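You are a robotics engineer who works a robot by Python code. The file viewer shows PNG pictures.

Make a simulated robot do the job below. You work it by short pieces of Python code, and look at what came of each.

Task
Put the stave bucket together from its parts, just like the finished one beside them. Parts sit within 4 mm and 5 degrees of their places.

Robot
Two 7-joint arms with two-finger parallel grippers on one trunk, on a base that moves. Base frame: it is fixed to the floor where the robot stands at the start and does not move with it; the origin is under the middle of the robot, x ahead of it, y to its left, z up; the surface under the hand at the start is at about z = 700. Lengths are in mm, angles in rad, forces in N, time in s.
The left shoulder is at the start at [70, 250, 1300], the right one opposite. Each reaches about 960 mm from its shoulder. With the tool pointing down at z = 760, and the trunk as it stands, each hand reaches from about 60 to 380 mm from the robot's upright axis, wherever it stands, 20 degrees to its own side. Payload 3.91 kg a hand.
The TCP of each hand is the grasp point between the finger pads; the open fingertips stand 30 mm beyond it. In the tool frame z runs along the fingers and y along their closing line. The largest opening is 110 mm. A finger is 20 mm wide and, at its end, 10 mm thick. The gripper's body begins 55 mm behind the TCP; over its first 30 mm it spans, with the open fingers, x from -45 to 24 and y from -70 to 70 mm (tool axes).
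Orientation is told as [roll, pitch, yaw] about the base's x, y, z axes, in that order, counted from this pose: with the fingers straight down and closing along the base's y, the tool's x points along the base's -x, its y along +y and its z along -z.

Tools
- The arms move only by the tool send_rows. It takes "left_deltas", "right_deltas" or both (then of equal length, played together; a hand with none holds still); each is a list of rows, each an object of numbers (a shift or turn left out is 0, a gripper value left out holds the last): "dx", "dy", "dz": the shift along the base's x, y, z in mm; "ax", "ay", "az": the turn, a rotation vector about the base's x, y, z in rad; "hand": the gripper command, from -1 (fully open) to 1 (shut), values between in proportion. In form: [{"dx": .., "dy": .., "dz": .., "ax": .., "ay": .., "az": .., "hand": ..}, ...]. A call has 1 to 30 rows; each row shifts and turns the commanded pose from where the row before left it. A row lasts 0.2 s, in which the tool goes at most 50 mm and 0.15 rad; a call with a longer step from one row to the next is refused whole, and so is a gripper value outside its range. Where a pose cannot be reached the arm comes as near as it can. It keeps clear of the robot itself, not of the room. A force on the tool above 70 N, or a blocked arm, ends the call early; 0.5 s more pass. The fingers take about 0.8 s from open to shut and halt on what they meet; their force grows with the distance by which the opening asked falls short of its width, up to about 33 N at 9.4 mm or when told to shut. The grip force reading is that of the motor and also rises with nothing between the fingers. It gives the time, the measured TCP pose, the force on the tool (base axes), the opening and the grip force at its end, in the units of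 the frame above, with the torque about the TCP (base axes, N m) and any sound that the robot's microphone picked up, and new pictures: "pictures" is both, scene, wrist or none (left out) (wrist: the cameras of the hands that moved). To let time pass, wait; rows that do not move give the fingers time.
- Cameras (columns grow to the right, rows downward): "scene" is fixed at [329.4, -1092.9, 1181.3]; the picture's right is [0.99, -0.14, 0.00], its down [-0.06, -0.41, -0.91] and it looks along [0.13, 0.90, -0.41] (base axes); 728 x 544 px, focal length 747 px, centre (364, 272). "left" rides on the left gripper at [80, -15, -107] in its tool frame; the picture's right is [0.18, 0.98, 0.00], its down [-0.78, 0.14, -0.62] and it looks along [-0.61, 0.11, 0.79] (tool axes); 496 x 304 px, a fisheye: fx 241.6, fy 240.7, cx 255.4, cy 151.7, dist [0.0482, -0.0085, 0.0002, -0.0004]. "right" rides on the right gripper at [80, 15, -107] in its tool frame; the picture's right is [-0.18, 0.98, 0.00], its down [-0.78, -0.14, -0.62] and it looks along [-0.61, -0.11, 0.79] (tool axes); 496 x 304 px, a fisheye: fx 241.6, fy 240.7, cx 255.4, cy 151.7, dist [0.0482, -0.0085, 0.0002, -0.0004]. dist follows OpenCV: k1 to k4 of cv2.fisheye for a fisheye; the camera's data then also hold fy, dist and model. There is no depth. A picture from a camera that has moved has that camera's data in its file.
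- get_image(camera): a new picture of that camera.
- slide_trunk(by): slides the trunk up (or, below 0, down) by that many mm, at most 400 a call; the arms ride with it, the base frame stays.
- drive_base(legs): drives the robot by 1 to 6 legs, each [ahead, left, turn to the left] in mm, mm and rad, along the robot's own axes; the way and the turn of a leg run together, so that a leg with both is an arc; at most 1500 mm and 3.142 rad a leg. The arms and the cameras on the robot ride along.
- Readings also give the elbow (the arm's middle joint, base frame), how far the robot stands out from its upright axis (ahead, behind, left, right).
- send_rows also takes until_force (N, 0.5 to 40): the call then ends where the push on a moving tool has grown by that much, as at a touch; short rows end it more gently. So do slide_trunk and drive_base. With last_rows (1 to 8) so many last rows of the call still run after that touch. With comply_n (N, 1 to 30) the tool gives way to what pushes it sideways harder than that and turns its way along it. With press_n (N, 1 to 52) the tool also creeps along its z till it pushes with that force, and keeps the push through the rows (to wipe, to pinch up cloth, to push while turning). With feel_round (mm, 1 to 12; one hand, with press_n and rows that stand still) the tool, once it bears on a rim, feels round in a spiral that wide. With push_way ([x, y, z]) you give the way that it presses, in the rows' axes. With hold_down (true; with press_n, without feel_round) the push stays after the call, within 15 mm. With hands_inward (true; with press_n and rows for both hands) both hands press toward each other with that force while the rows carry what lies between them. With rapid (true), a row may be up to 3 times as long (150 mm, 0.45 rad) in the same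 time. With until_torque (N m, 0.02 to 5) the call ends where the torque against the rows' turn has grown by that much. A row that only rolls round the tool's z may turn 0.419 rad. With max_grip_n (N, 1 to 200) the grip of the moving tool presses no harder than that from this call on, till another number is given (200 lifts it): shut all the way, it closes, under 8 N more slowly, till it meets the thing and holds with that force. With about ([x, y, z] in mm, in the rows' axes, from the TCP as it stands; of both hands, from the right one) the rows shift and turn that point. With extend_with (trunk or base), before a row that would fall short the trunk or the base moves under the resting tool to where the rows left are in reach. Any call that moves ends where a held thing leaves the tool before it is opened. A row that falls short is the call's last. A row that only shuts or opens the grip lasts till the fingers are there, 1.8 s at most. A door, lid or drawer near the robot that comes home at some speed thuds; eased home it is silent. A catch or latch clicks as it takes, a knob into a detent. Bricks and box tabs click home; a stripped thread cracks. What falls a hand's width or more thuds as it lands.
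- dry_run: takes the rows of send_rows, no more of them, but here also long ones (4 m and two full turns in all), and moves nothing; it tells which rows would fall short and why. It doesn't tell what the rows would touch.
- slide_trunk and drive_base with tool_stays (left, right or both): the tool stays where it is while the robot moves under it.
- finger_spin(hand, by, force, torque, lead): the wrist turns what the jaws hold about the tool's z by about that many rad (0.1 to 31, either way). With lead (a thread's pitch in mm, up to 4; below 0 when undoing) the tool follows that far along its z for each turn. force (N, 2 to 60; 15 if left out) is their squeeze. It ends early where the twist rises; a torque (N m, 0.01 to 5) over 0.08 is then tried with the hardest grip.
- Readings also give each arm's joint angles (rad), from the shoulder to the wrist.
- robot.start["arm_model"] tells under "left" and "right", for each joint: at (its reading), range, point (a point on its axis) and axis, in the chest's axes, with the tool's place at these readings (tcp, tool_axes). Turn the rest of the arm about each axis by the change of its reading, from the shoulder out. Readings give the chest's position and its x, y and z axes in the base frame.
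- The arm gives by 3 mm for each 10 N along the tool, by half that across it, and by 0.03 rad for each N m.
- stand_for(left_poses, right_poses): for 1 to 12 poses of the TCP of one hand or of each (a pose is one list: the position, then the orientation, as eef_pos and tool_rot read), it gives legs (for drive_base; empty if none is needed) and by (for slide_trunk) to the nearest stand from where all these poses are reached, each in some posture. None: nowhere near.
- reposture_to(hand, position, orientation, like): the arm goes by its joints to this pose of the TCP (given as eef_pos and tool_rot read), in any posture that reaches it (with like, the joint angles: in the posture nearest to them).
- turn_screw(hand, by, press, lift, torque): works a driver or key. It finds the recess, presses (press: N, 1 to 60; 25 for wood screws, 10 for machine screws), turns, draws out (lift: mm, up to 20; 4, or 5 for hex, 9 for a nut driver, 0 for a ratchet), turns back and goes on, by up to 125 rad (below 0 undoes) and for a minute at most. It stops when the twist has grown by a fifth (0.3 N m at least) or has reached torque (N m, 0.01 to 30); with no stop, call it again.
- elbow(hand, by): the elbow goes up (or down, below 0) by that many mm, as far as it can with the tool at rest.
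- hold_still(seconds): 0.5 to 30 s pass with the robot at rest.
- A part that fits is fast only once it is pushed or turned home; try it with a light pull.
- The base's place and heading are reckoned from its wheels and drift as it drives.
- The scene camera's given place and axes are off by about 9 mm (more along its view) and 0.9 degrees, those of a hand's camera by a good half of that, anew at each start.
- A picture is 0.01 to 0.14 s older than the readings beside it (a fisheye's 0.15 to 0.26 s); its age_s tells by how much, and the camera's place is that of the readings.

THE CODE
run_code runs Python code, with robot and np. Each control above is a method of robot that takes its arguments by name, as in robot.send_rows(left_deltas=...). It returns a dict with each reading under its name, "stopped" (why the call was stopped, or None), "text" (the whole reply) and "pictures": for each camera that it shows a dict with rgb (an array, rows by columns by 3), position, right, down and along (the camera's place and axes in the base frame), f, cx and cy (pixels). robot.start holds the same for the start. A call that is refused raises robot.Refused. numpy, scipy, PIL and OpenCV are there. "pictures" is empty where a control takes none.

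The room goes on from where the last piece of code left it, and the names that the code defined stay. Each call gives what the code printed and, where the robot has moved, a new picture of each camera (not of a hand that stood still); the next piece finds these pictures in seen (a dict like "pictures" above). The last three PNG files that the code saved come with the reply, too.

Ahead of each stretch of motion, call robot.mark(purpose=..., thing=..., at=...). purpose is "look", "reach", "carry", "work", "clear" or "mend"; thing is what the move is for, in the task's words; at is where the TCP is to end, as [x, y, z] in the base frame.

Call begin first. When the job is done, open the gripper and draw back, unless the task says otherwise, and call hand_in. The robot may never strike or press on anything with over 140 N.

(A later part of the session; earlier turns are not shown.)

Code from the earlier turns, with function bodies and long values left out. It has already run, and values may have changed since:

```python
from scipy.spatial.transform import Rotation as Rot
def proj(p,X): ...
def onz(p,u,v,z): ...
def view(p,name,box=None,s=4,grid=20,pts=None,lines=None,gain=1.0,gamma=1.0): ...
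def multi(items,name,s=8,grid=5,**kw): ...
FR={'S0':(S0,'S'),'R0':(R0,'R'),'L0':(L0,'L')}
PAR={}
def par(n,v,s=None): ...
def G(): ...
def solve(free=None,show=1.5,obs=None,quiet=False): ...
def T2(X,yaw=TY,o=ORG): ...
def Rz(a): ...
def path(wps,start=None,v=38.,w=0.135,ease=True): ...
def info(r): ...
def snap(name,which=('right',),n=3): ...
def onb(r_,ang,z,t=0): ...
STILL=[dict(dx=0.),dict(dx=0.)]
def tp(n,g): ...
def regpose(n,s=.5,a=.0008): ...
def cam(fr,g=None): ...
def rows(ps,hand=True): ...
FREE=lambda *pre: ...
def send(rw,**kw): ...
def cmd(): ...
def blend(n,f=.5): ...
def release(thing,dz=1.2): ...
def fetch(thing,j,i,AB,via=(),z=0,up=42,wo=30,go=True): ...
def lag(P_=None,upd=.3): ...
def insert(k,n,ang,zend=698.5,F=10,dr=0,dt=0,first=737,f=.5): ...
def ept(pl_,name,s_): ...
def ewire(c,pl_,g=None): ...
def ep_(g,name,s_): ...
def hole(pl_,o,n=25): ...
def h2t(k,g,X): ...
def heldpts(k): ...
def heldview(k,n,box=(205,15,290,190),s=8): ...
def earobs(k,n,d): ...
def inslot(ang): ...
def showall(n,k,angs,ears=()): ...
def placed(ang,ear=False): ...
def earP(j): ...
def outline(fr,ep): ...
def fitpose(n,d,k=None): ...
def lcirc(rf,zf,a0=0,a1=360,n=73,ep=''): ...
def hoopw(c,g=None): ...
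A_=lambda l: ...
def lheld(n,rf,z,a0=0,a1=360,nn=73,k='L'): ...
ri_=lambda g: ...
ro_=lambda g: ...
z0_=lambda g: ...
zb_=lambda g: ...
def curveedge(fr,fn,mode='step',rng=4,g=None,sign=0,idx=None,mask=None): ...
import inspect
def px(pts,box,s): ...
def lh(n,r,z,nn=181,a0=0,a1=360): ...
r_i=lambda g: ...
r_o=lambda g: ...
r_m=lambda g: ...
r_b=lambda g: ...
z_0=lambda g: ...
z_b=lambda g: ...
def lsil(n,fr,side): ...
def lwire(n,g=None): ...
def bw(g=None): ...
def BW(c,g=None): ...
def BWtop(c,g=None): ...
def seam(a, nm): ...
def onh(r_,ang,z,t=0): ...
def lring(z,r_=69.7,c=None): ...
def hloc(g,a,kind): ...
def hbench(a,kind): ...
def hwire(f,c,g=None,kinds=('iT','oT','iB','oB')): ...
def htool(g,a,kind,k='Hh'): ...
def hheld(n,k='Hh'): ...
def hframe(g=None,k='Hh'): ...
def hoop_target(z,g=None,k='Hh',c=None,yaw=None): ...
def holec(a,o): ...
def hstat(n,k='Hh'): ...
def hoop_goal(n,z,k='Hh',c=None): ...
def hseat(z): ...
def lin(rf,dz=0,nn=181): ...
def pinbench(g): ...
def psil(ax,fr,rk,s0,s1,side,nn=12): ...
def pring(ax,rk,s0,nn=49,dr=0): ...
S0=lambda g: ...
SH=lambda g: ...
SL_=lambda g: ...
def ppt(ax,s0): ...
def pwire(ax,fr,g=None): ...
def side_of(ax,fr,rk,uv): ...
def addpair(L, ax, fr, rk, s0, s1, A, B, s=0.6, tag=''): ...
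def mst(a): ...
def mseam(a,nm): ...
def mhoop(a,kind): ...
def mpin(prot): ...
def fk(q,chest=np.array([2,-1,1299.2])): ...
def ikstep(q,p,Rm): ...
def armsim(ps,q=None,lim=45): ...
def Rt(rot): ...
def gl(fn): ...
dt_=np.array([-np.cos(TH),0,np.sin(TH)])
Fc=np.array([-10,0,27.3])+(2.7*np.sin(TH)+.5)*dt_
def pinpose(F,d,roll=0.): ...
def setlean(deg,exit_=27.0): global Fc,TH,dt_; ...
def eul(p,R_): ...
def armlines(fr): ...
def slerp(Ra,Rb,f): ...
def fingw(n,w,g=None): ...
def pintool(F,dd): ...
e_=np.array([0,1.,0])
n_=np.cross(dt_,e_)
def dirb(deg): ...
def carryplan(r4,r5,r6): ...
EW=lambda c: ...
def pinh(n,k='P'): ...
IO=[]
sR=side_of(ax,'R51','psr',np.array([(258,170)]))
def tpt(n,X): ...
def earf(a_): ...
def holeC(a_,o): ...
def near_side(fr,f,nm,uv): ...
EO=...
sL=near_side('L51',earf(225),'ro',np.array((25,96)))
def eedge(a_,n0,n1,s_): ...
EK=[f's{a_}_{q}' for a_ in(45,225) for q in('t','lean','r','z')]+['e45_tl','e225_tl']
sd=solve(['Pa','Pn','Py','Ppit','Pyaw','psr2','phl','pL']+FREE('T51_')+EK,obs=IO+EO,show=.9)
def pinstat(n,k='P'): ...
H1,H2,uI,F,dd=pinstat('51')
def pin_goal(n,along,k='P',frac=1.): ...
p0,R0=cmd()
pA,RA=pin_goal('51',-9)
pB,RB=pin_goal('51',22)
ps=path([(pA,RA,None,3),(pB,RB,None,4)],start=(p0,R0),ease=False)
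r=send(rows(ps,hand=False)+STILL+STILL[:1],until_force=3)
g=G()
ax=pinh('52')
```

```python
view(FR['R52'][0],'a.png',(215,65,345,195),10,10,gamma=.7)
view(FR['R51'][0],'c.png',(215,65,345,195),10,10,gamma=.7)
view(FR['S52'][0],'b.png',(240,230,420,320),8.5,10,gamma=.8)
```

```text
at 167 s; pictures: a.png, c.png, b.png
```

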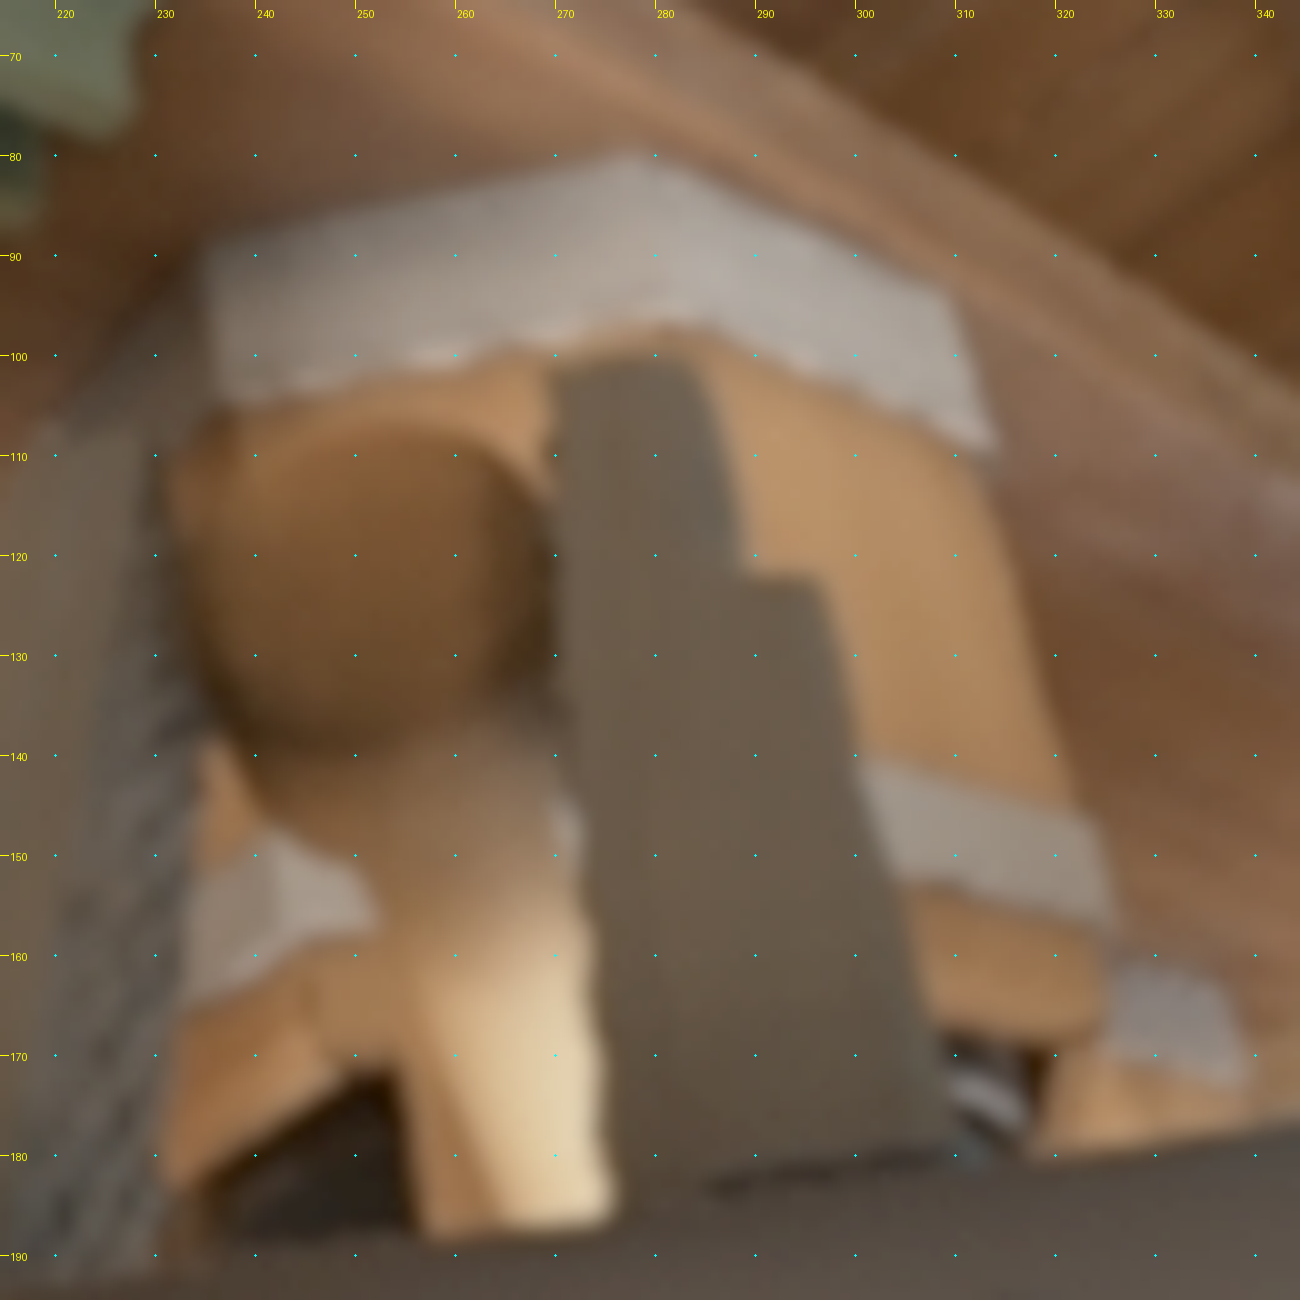

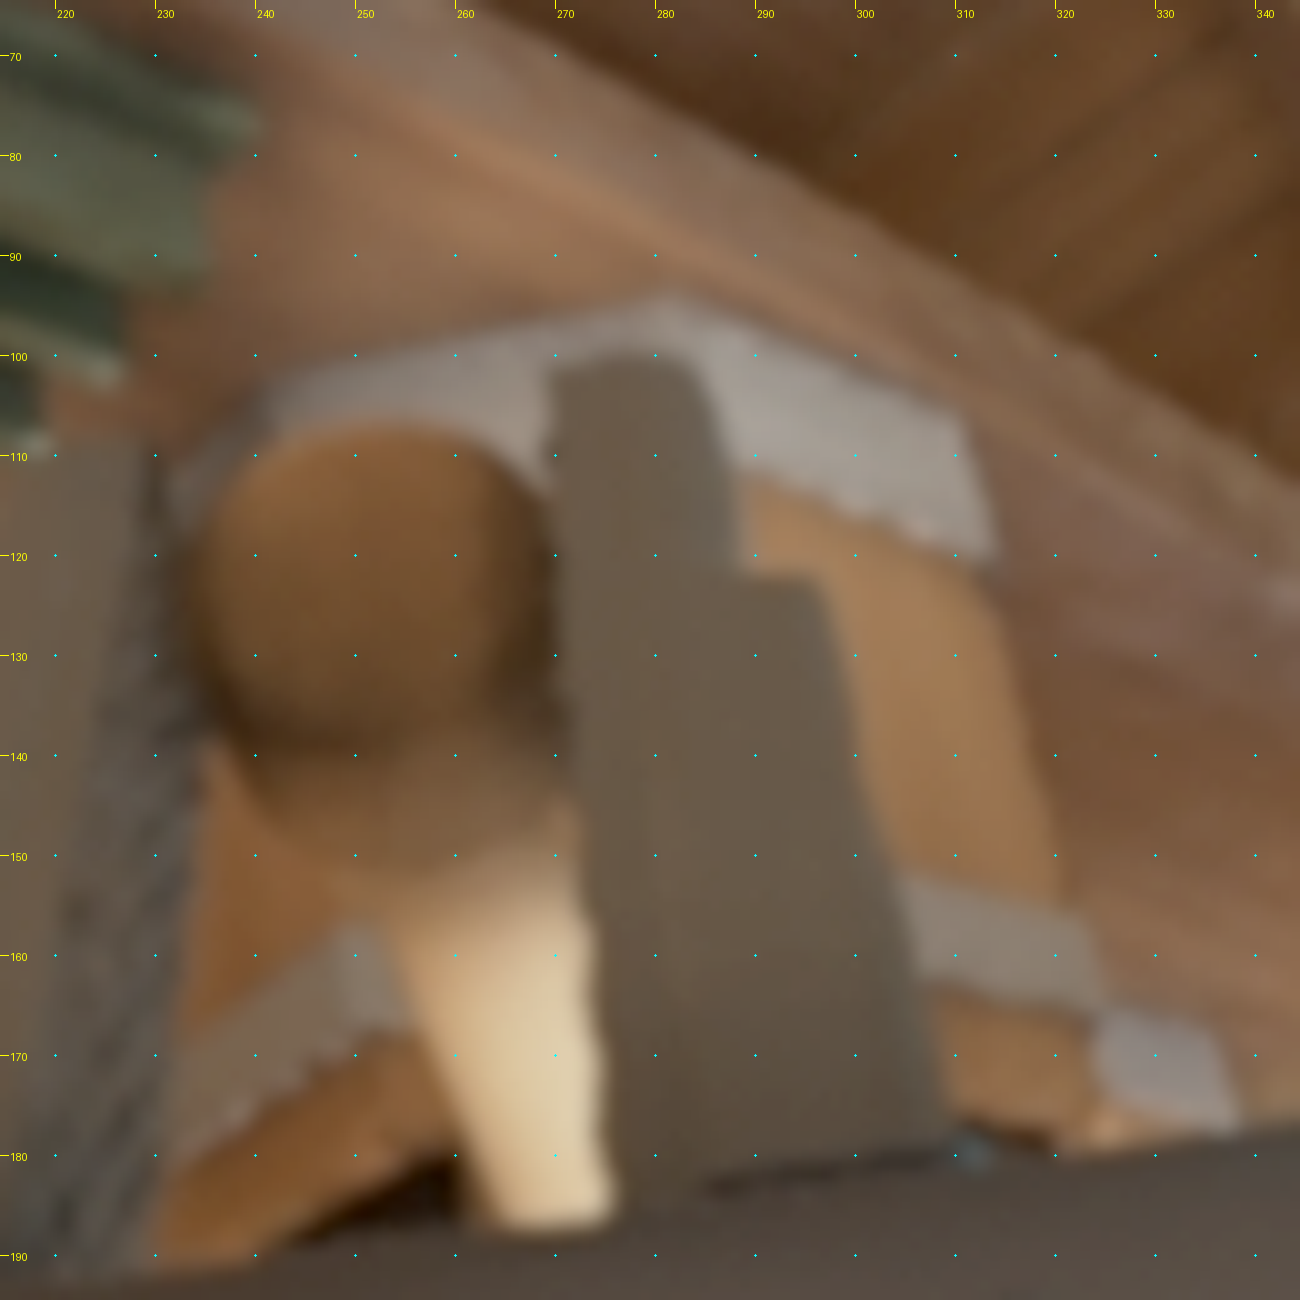

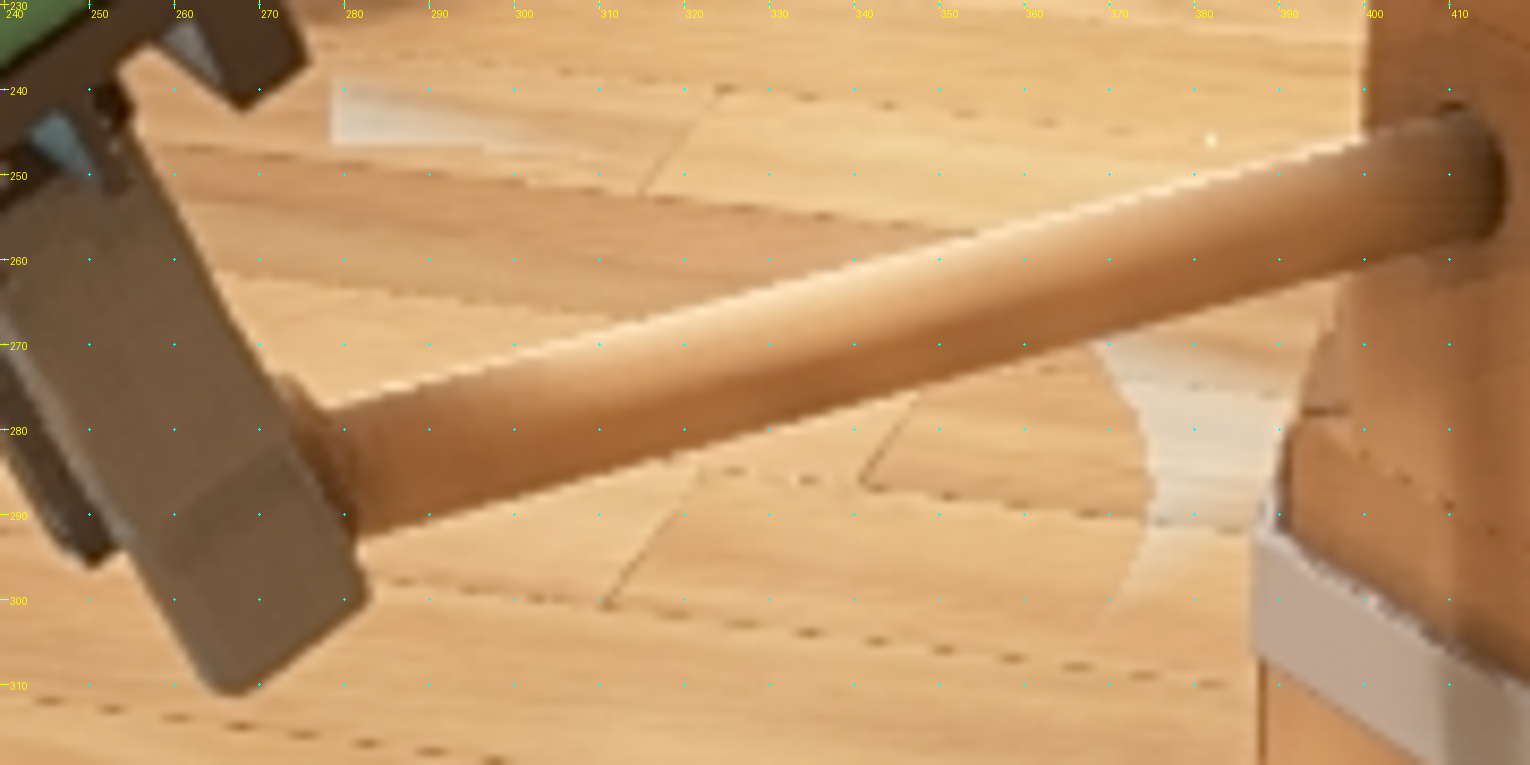

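```python
g=G();c51=cam('R51',g)
LM=[(uv,z) for uv,z in [((281.7,93),700),((310.3,105.3),700),((240.7,102.5),700),((314.5,120.5),731),((323,155.5),808),((325.3,165.7),825.5),((248.3,156.5),808),((250.7,167.5),825.5)]]
LMX=[np.array(onz(c51,uv,z)).ravel() for uv,z in LM]
print([ (round(float(np.hypot(*(X-onb(0,0,0))[:2])),1)) for X in LMX])
ax=pinh('52');I2=[]
for X,uv in zip(LMX,[(277.7,79.3),(309,93.3),(234.5,88.8),(314.2,110),(323.8,146.7),(326.2,157.3),(241,147),(243.7,159)]): I2.append(('R52',(lambda g,X=X:X),np.array(uv),.6,'lm'))
addpair(I2,ax,'S52','psr2',SH,SL_,[(278.3,278.1),(288.9,275.1),(390.1,249.3),(400.1,246.3)],[(283,293),(321.9,282.1),(357.1,272.7),(396,262.1)],.35,'sh')
I2.append(('S52',pring(ax,'phr',SH),np.array([(273.5,273.6),(276.2,277.1),(280.7,284.8)]),.7,'hf'))
for i in range(6): PAR[f'T52_{i}'][2]=1. if i<3 else .003
sd=solve(FREE('T52_'),obs=I2,show=.9);g=G();print({k:(round(g[k],4),round(sd[k],4)) for k in sd})
pinstat('52');print('cmd-true',cmd()[0]-tp('52',g)[0],Rot.from_matrix(cmd()[1]@tp('52',g)[1].T).as_rotvec().round(4).tolist())
```

```text
Traceback (most recent call last):
  File "code141", line 3, in <module>
    LMX=[np.array(onz(c51,uv,z)).ravel() for uv,z in LM]
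                  ~~~^^^^^^^^^^
TypeError: onz() missing 1 required positional argument: 'z'
at 167 s; pictures: none, as the robot has not moved
```

```python
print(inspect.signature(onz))
LMX=[np.array(onz(c51,*uv,z)).ravel() for uv,z in LM]
print([ (round(float(np.hypot(*(X-onb(0,0,0))[:2])),1)) for X in LMX])
ax=pinh('52');I2=[]
for X,uv in zip(LMX,[(277.7,79.3),(309,93.3),(234.5,88.8),(314.2,110),(323.8,146.7),(326.2,157.3),(241,147),(243.7,159)]): I2.append(('R52',(lambda g,X=X:X),np.array(uv),.6,'lm'))
addpair(I2,ax,'S52','psr2',SH,SL_,[(278.3,278.1),(288.9,275.1),(390.1,249.3),(400.1,246.3)],[(283,293),(321.9,282.1),(357.1,272.7),(396,262.1)],.35,'sh')
I2.append(('S52',pring(ax,'phr',SH),np.array([(273.5,273.6),(276.2,277.1),(280.7,284.8)]),.7,'hf'))
for i in range(6): PAR[f'T52_{i}'][2]=1. if i<3 else .003
sd=solve(FREE('T52_'),obs=I2,show=.9);g=G();print({k:(round(g[k],4),round(sd[k],4)) for k in sd})
pinstat('52');print('cmd-true',cmd()[0]-tp('52',g)[0],Rot.from_matrix(cmd()[1]@tp('52',g)[1].T).as_rotvec().round(4).tolist())
```

```text
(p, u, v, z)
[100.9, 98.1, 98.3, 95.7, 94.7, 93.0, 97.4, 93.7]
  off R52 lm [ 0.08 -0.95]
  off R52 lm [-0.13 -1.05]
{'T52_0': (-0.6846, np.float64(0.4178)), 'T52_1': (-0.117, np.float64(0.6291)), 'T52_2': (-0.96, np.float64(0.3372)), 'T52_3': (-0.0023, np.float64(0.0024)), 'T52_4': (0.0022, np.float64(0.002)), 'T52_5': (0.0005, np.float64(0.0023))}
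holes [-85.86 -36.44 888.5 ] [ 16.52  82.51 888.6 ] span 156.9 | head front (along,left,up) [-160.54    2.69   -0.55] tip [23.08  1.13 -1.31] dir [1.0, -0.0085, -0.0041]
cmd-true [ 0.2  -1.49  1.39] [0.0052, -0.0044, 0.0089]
at 167 s; pictures: none, as the robot has not moved
```

```python
p0,R0=cmd()
def pin_goal2(n,along,dyaw=0.,k='P'):
    g=G();a,dd=pinh(n,k)(g);Pm,Rm=tp(n,g);pc,Rc=cmd();F=a+g['phl']*dd
    dR=Rz(dyaw)@Rot.from_rotvec(np.cross(dd,uI)).as_matrix()
    pt=H1+(along-(g['pL']-g['phl']))*uI+dR@(Pm-F)
    return pt+(pc-Pm),dR@Rc
pA,RA=pin_goal2('52',35,-.003);pB,RB=pin_goal2('52',145,-.003)
print(pA-p0,Rot.from_matrix(RA@R0.T).as_rotvec().round(4).tolist())
ps=path([(pA,RA,None,5),(pB,RB,None,10)],start=(p0,R0),ease=False)
r=send(rows(ps,hand=False)+STILL+STILL[:1],until_force=4);info(r)
snap('53',('right','scene','left'));regpose('53');g=G();ax=pinh('53');pinstat('53')
multi([(FR['S53'][0],(340,190,550,310),dict(gamma=.8)),(FR['S53'][0],(340,190,550,310),dict(gamma=.8,lines=pwire(ax,'S53')+[proj(cam('S53'),hole(earf(45),0)(g))]))],'b.png',s=7,grid=10)
view(FR['L53'][0],'c.png',(0,110,100,230),9,10,gamma=.9,lines=pwire(ax,'L53')+[proj(cam('L53'),hole(earf(45),0)(g))])
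view(FR['R53'][0],'a.png',(130,0,400,200),5,10,gamma=.7,lines=pwire(ax,'R53')+BWtop(cam('R53')))
```

```text
[11.87  2.66  0.46] [0.0018, -0.0037, 0.0055]
t 172.3 stop: None | pos [ 427.9 -420.7  909.2] uv [-125.99  -87.31] rot [0.065, -0.442, 0.439] F [-1.4, 0.1, -0.1] M [-0.01, 0.02, 0.04] w 23.9 gf 32.5
   q [-0.937, 2.257, -0.161, 2.096, 2.567, 0.211, -0.747] elbow [284.7, -561.9, 1430.0] chest [2.2, -0.6, 1299.1] {}
holes [-85.86 -36.44 888.5 ] [ 16.52  82.51 888.6 ] span 156.9 | head front (along,left,up) [-39.12  -2.67   0.38] tip [144.5   -1.3    1.69] dir [0.9999, 0.0075, 0.0071]
at 172 s; pictures: scene, right, b.png, c.png, a.png
```

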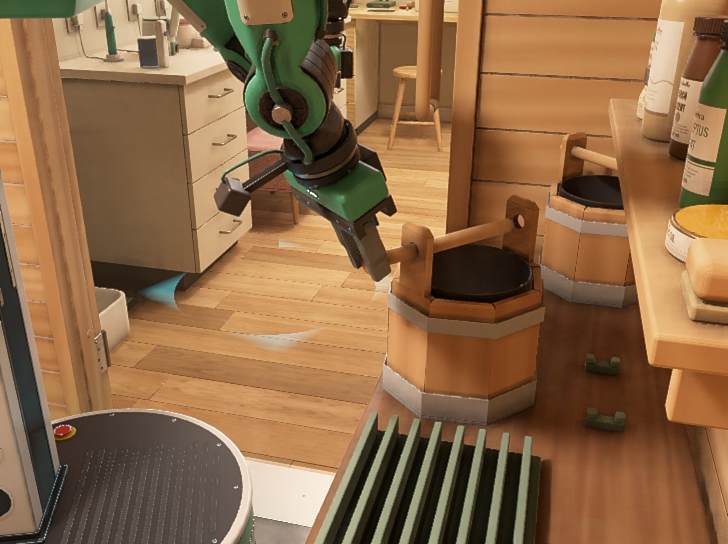

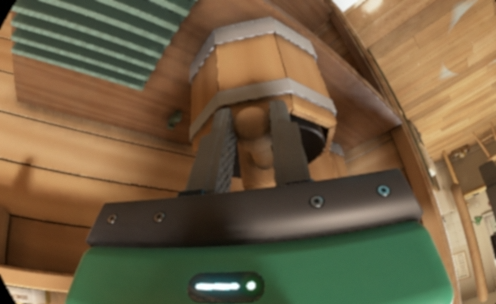

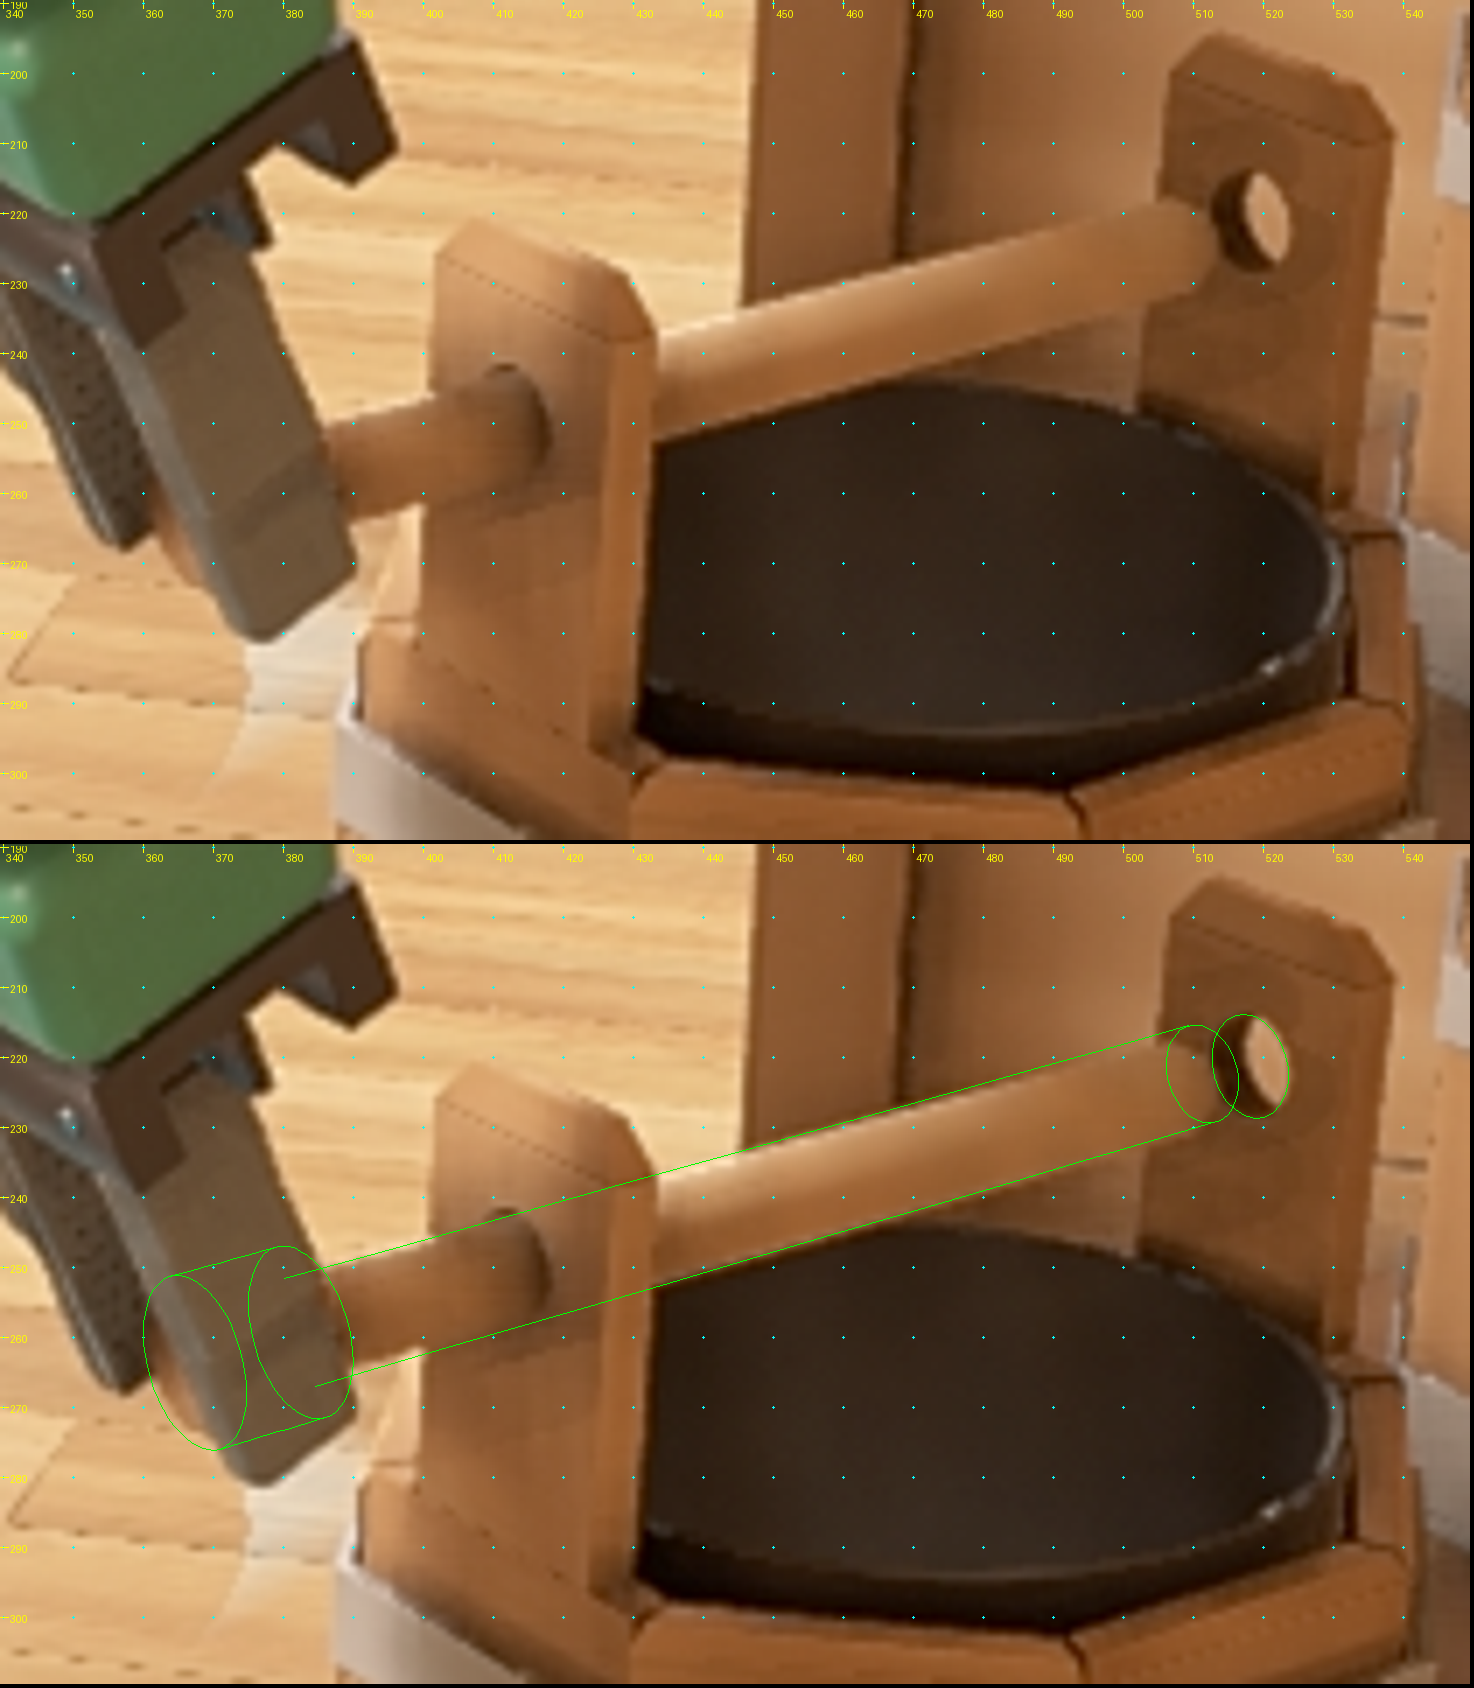

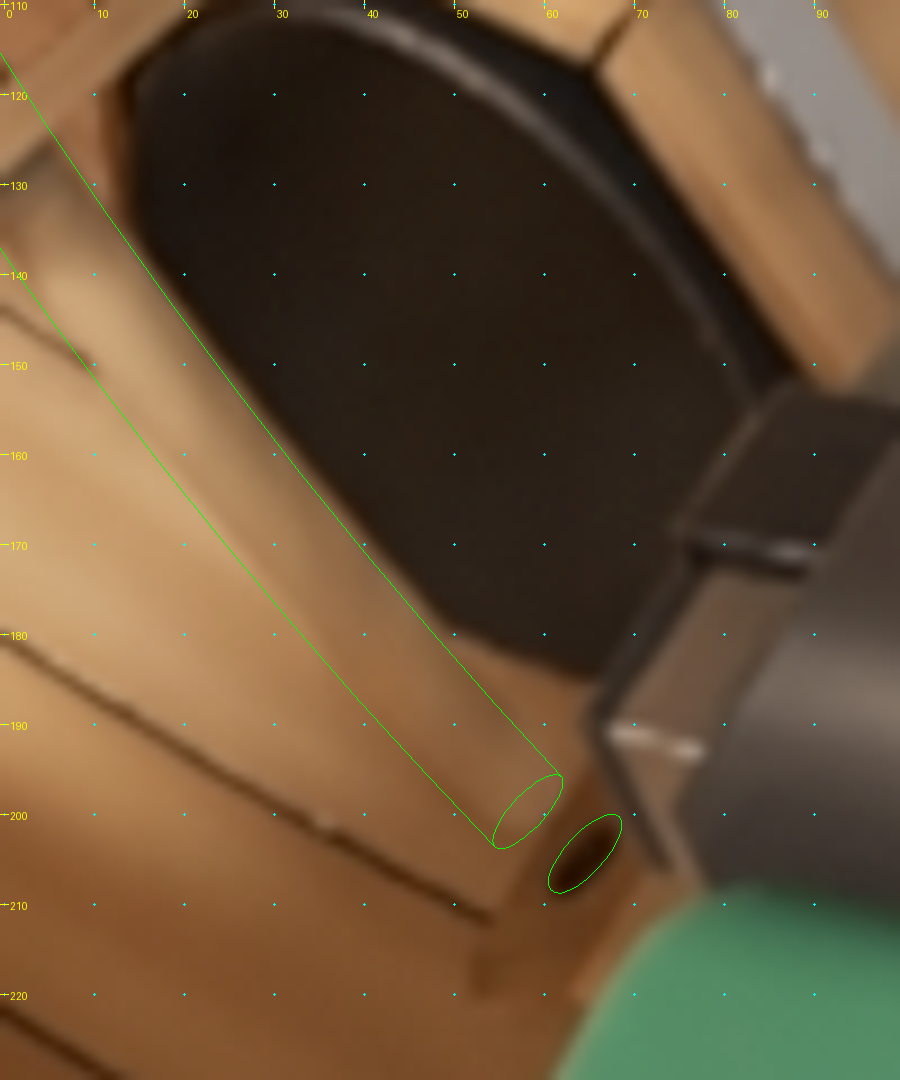

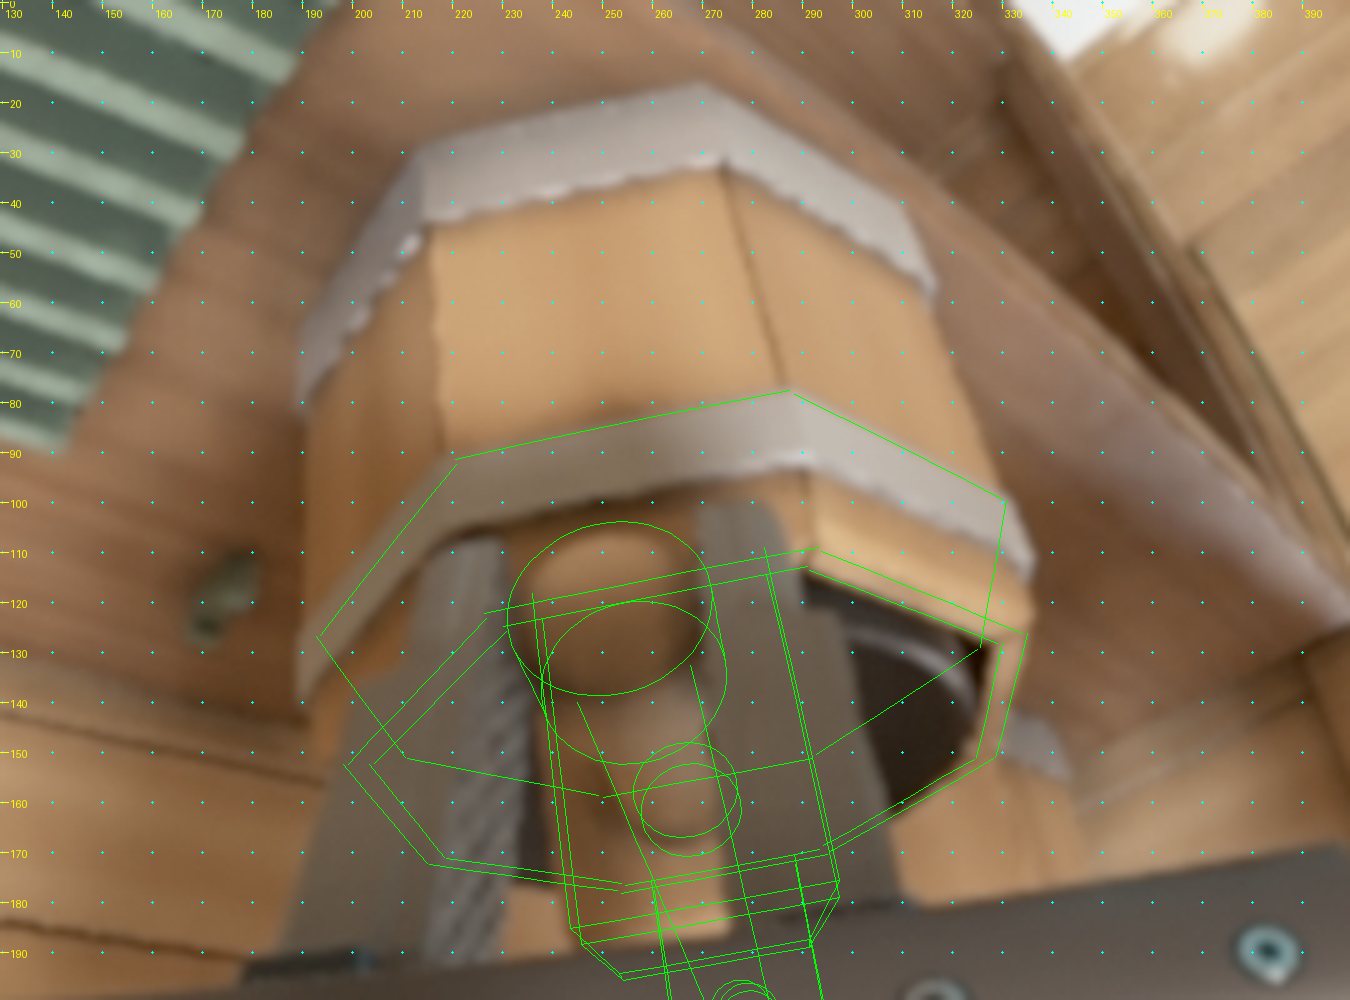

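```python
view(FR['S53'][0],'b.png',(425,200,545,265),13,10,gamma=.8)
view(FR['L53'][0],'c.png',(20,150,85,225),16,10,gamma=1.0,gain=1.6)
view(FR['R53'][0],'a.png',(215,90,305,195),11,10,gamma=.8,gain=1.2)
```

```text
at 172 s; pictures: b.png, c.png, a.png
```

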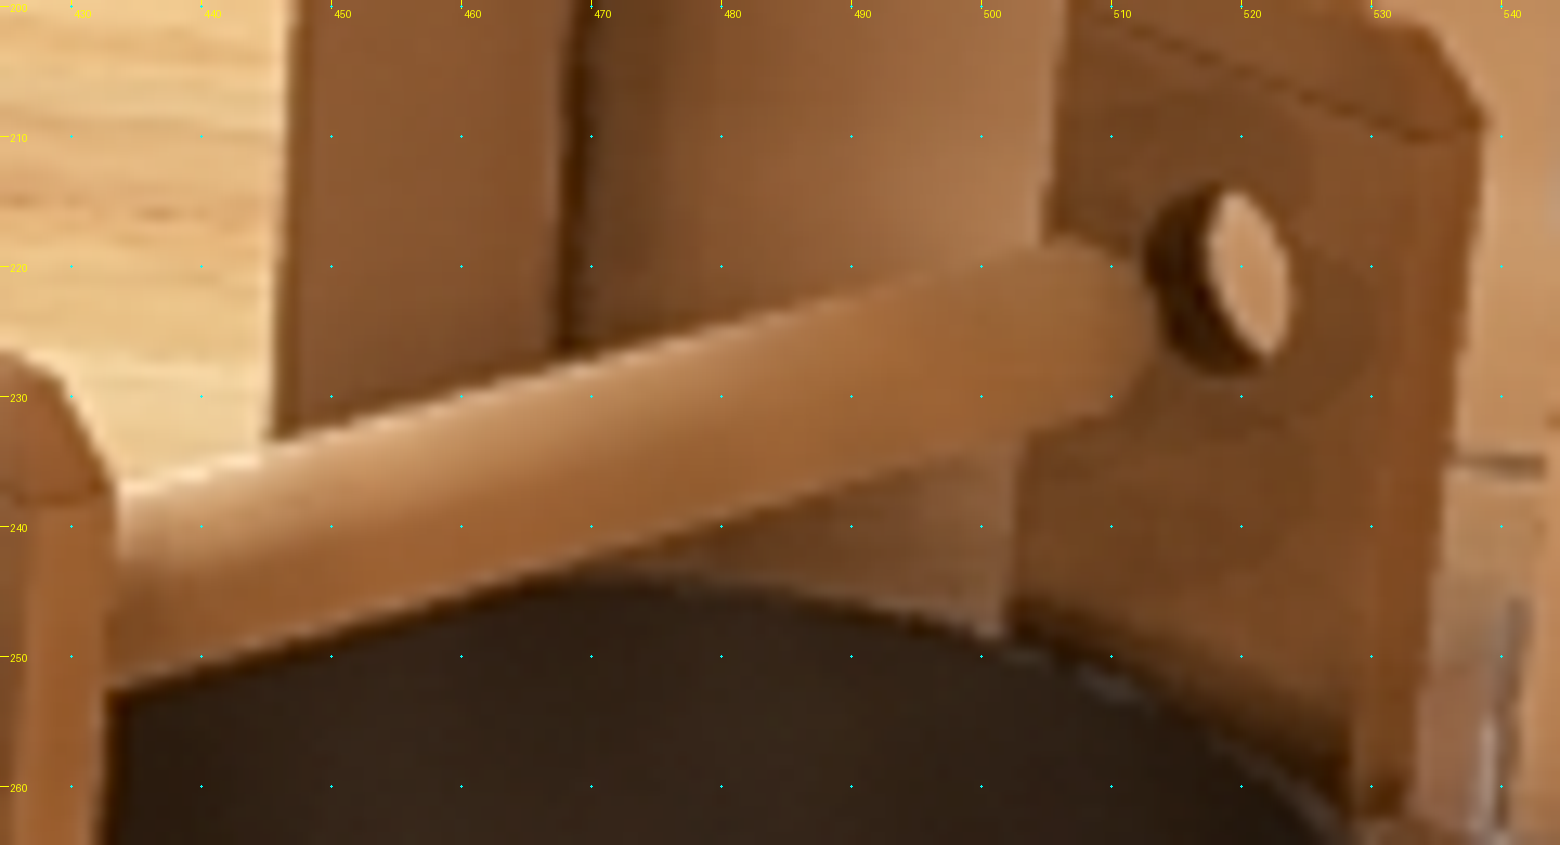

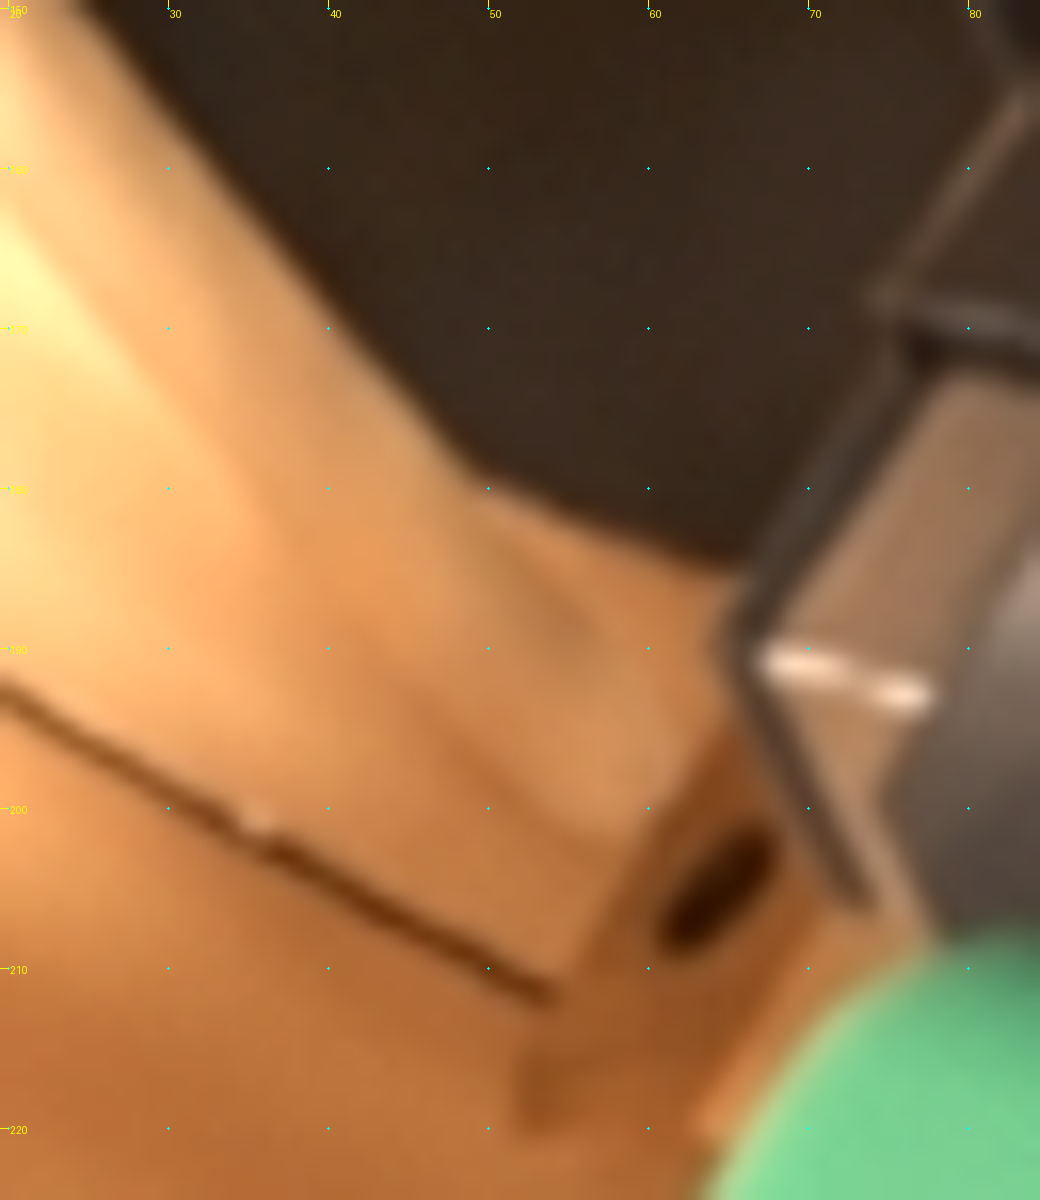

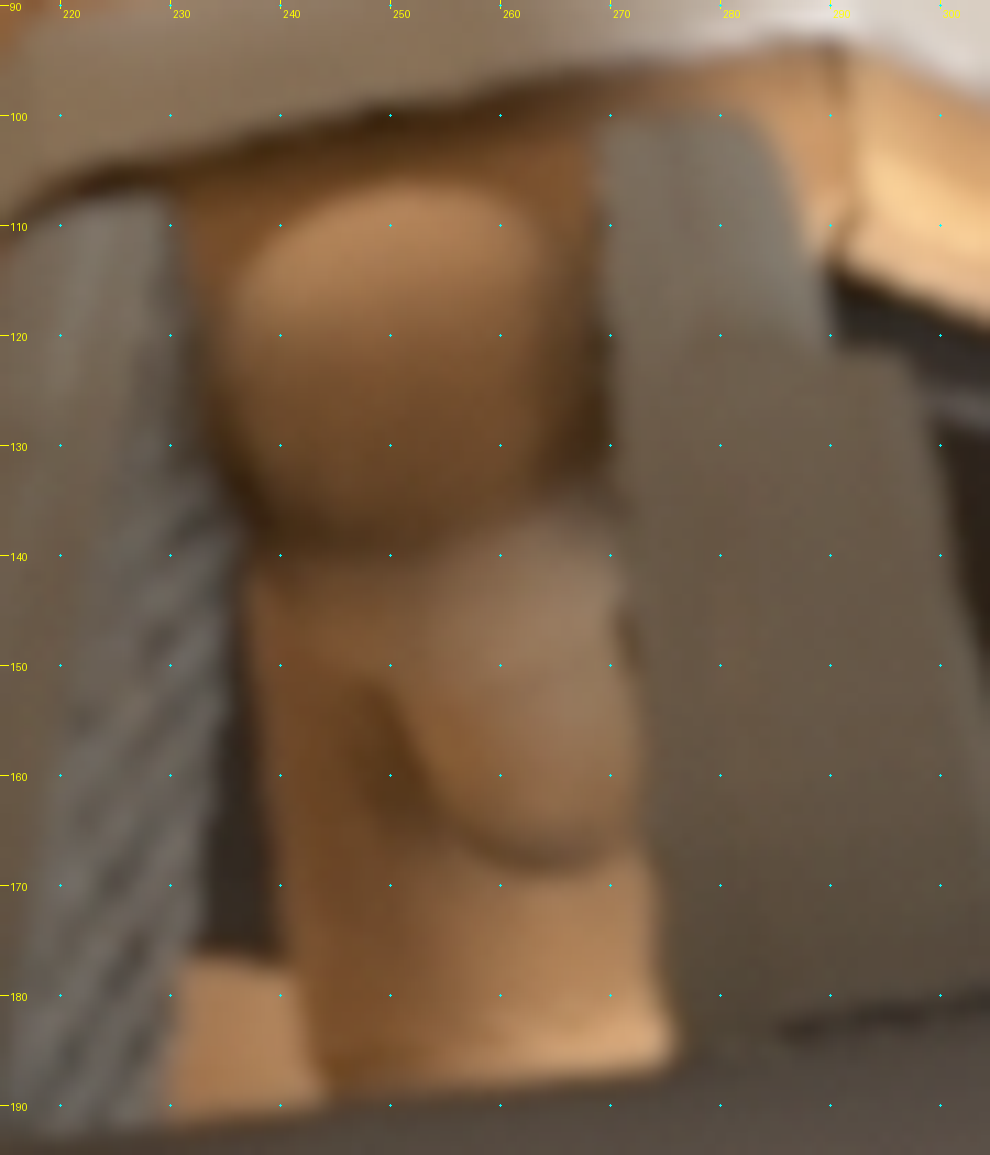

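```python
for k,s_ in (('Qa',1.),('Qn',1.),('Qy',.3),('Qpit',.02),('Qyaw',.012)): par(k,PAR['P'+k[1:]][0],s_)
ax=pinh('53','Q');I3=[]
par('psr3',8.,None);par('psr4',8.,.4)
addpair(I3,ax,'S53','psr3',SH,SL_,[(446,233.3),(459.1,229.9),(478.3,224.7),(493.7,221),(505.3,217.8)],[(434.5,252.4),(449.9,248.1),(465.3,243.7),(486,237.7),(506,232.1)],.35,'sh')
addpair(I3,ax,'S53','psr2',SH,SL_,[(388.1,250.2),(400.2,247.1)],[(390.9,263.8),(399.5,261.2)],.35,'sh0')
addpair(I3,ax,'L53','psr4',SH,SL_,[(24.8,149.5),(32.6,159.5),(41.1,169.5),(48.9,178.6)],[(28.9,172.9),(48.9,195.8),(53.9,200.4)],.6,'shL')
I3.append(('S53',pring(ax,'psr3',SL_,dr=-2.5),np.array([(513.6,225),(512.3,221)]),.8,'tip'))
for a_,k,uv in [(247.5,'oB',(218.3,91.3)),(202.5,'oB',(286.8,76.5)),(202.5,'oT',(290.3,92.2)),(157.5,'oB',(332,99.5)),(157.5,'oT',(336.5,112)),(292.5,'oB',(189.5,127.5))]: I3.append(('R53',hseat(808)(a_,k),np.array(uv),1.2,f'h{a_}{k}'))
for X,uv in zip(LMX[:3],[(270.2,16),(309.7,40.5),(212.5,29.3)]): I3.append(('R53',(lambda g,X=X:X),np.array(uv),1.,'lm'))
for i in range(6): PAR[f'T53_{i}'][2]=1. if i<3 else .003
sd=solve(FREE('T53_')+['Qa','Qn','Qy','Qpit','Qyaw','psr3','psr4'],obs=I3,show=.9);g=G();print({k:(round(g[k],4),round(sd[k],4)) for k in sd})
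pinstat('53','Q');print('cmd-true',cmd()[0]-tp('53',g)[0],Rot.from_matrix(cmd()[1]@tp('53',g)[1].T).as_rotvec().round(4).tolist())
view(FR['S53'][0],'b.png',(425,200,545,265),11,10,gamma=.8,lines=pwire(ax,'S53')+[proj(cam('S53'),hole(earf(45),0)(g))])
view(FR['L53'][0],'c.png',(20,150,85,225),11,10,gamma=1.0,gain=1.6,lines=pwire(ax,'L53')+[proj(cam('L53'),hole(earf(45),0)(g))])
view(FR['R53'][0],'a.png',(180,60,345,195),7,10,gamma=.8,gain=1.2,lines=pwire(ax,'R53')+EW(cam('R53')))
```

```text
off R53 h202.5oB [1.1  1.04]
  off R53 h202.5oT [ 1.4  -1.69]
  off R53 lm [-0.76 -1.52]
  off R53 lm [ 0.01 -1.06]
{'T53_0': (-1.4473, np.float64(0.7632)), 'T53_1': (0.7659, np.float64(0.61)), 'T53_2': (-0.3887, np.float64(0.6236)), 'T53_3': (-0.0014, np.float64(0.0027)), 'T53_4': (0.0025, np.float64(0.0032)), 'T53_5': (0.0011, np.float64(0.0029)), 'Qa': (3.2184, np.float64(0.8391)), 'Qn': (-0.0034, np.float64(0.6605)), 'Qy': (0.024, np.float64(0.2927)), 'Qpit': (-0.0049, np.float64(0.0042)), 'Qyaw': (-0.0044, np.float64(0.0047)), 'psr3': (8.1733, np.float64(0.1309)), 'psr4': (8.2105, np.float64(0.2729))}
holes [-85.86 -36.44 888.5 ] [ 16.52  82.51 888.6 ] span 156.9 | head front (along,left,up) [-39.75  -1.29   0.09] tip [143.88   0.29  -0.39] dir [1.0, 0.0086, -0.0026]
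cmd-true [0.83 0.82 1.59] [-0.0043, -0.0044, -0.0028]
at 172 s; pictures: b.png, c.png, a.png
```

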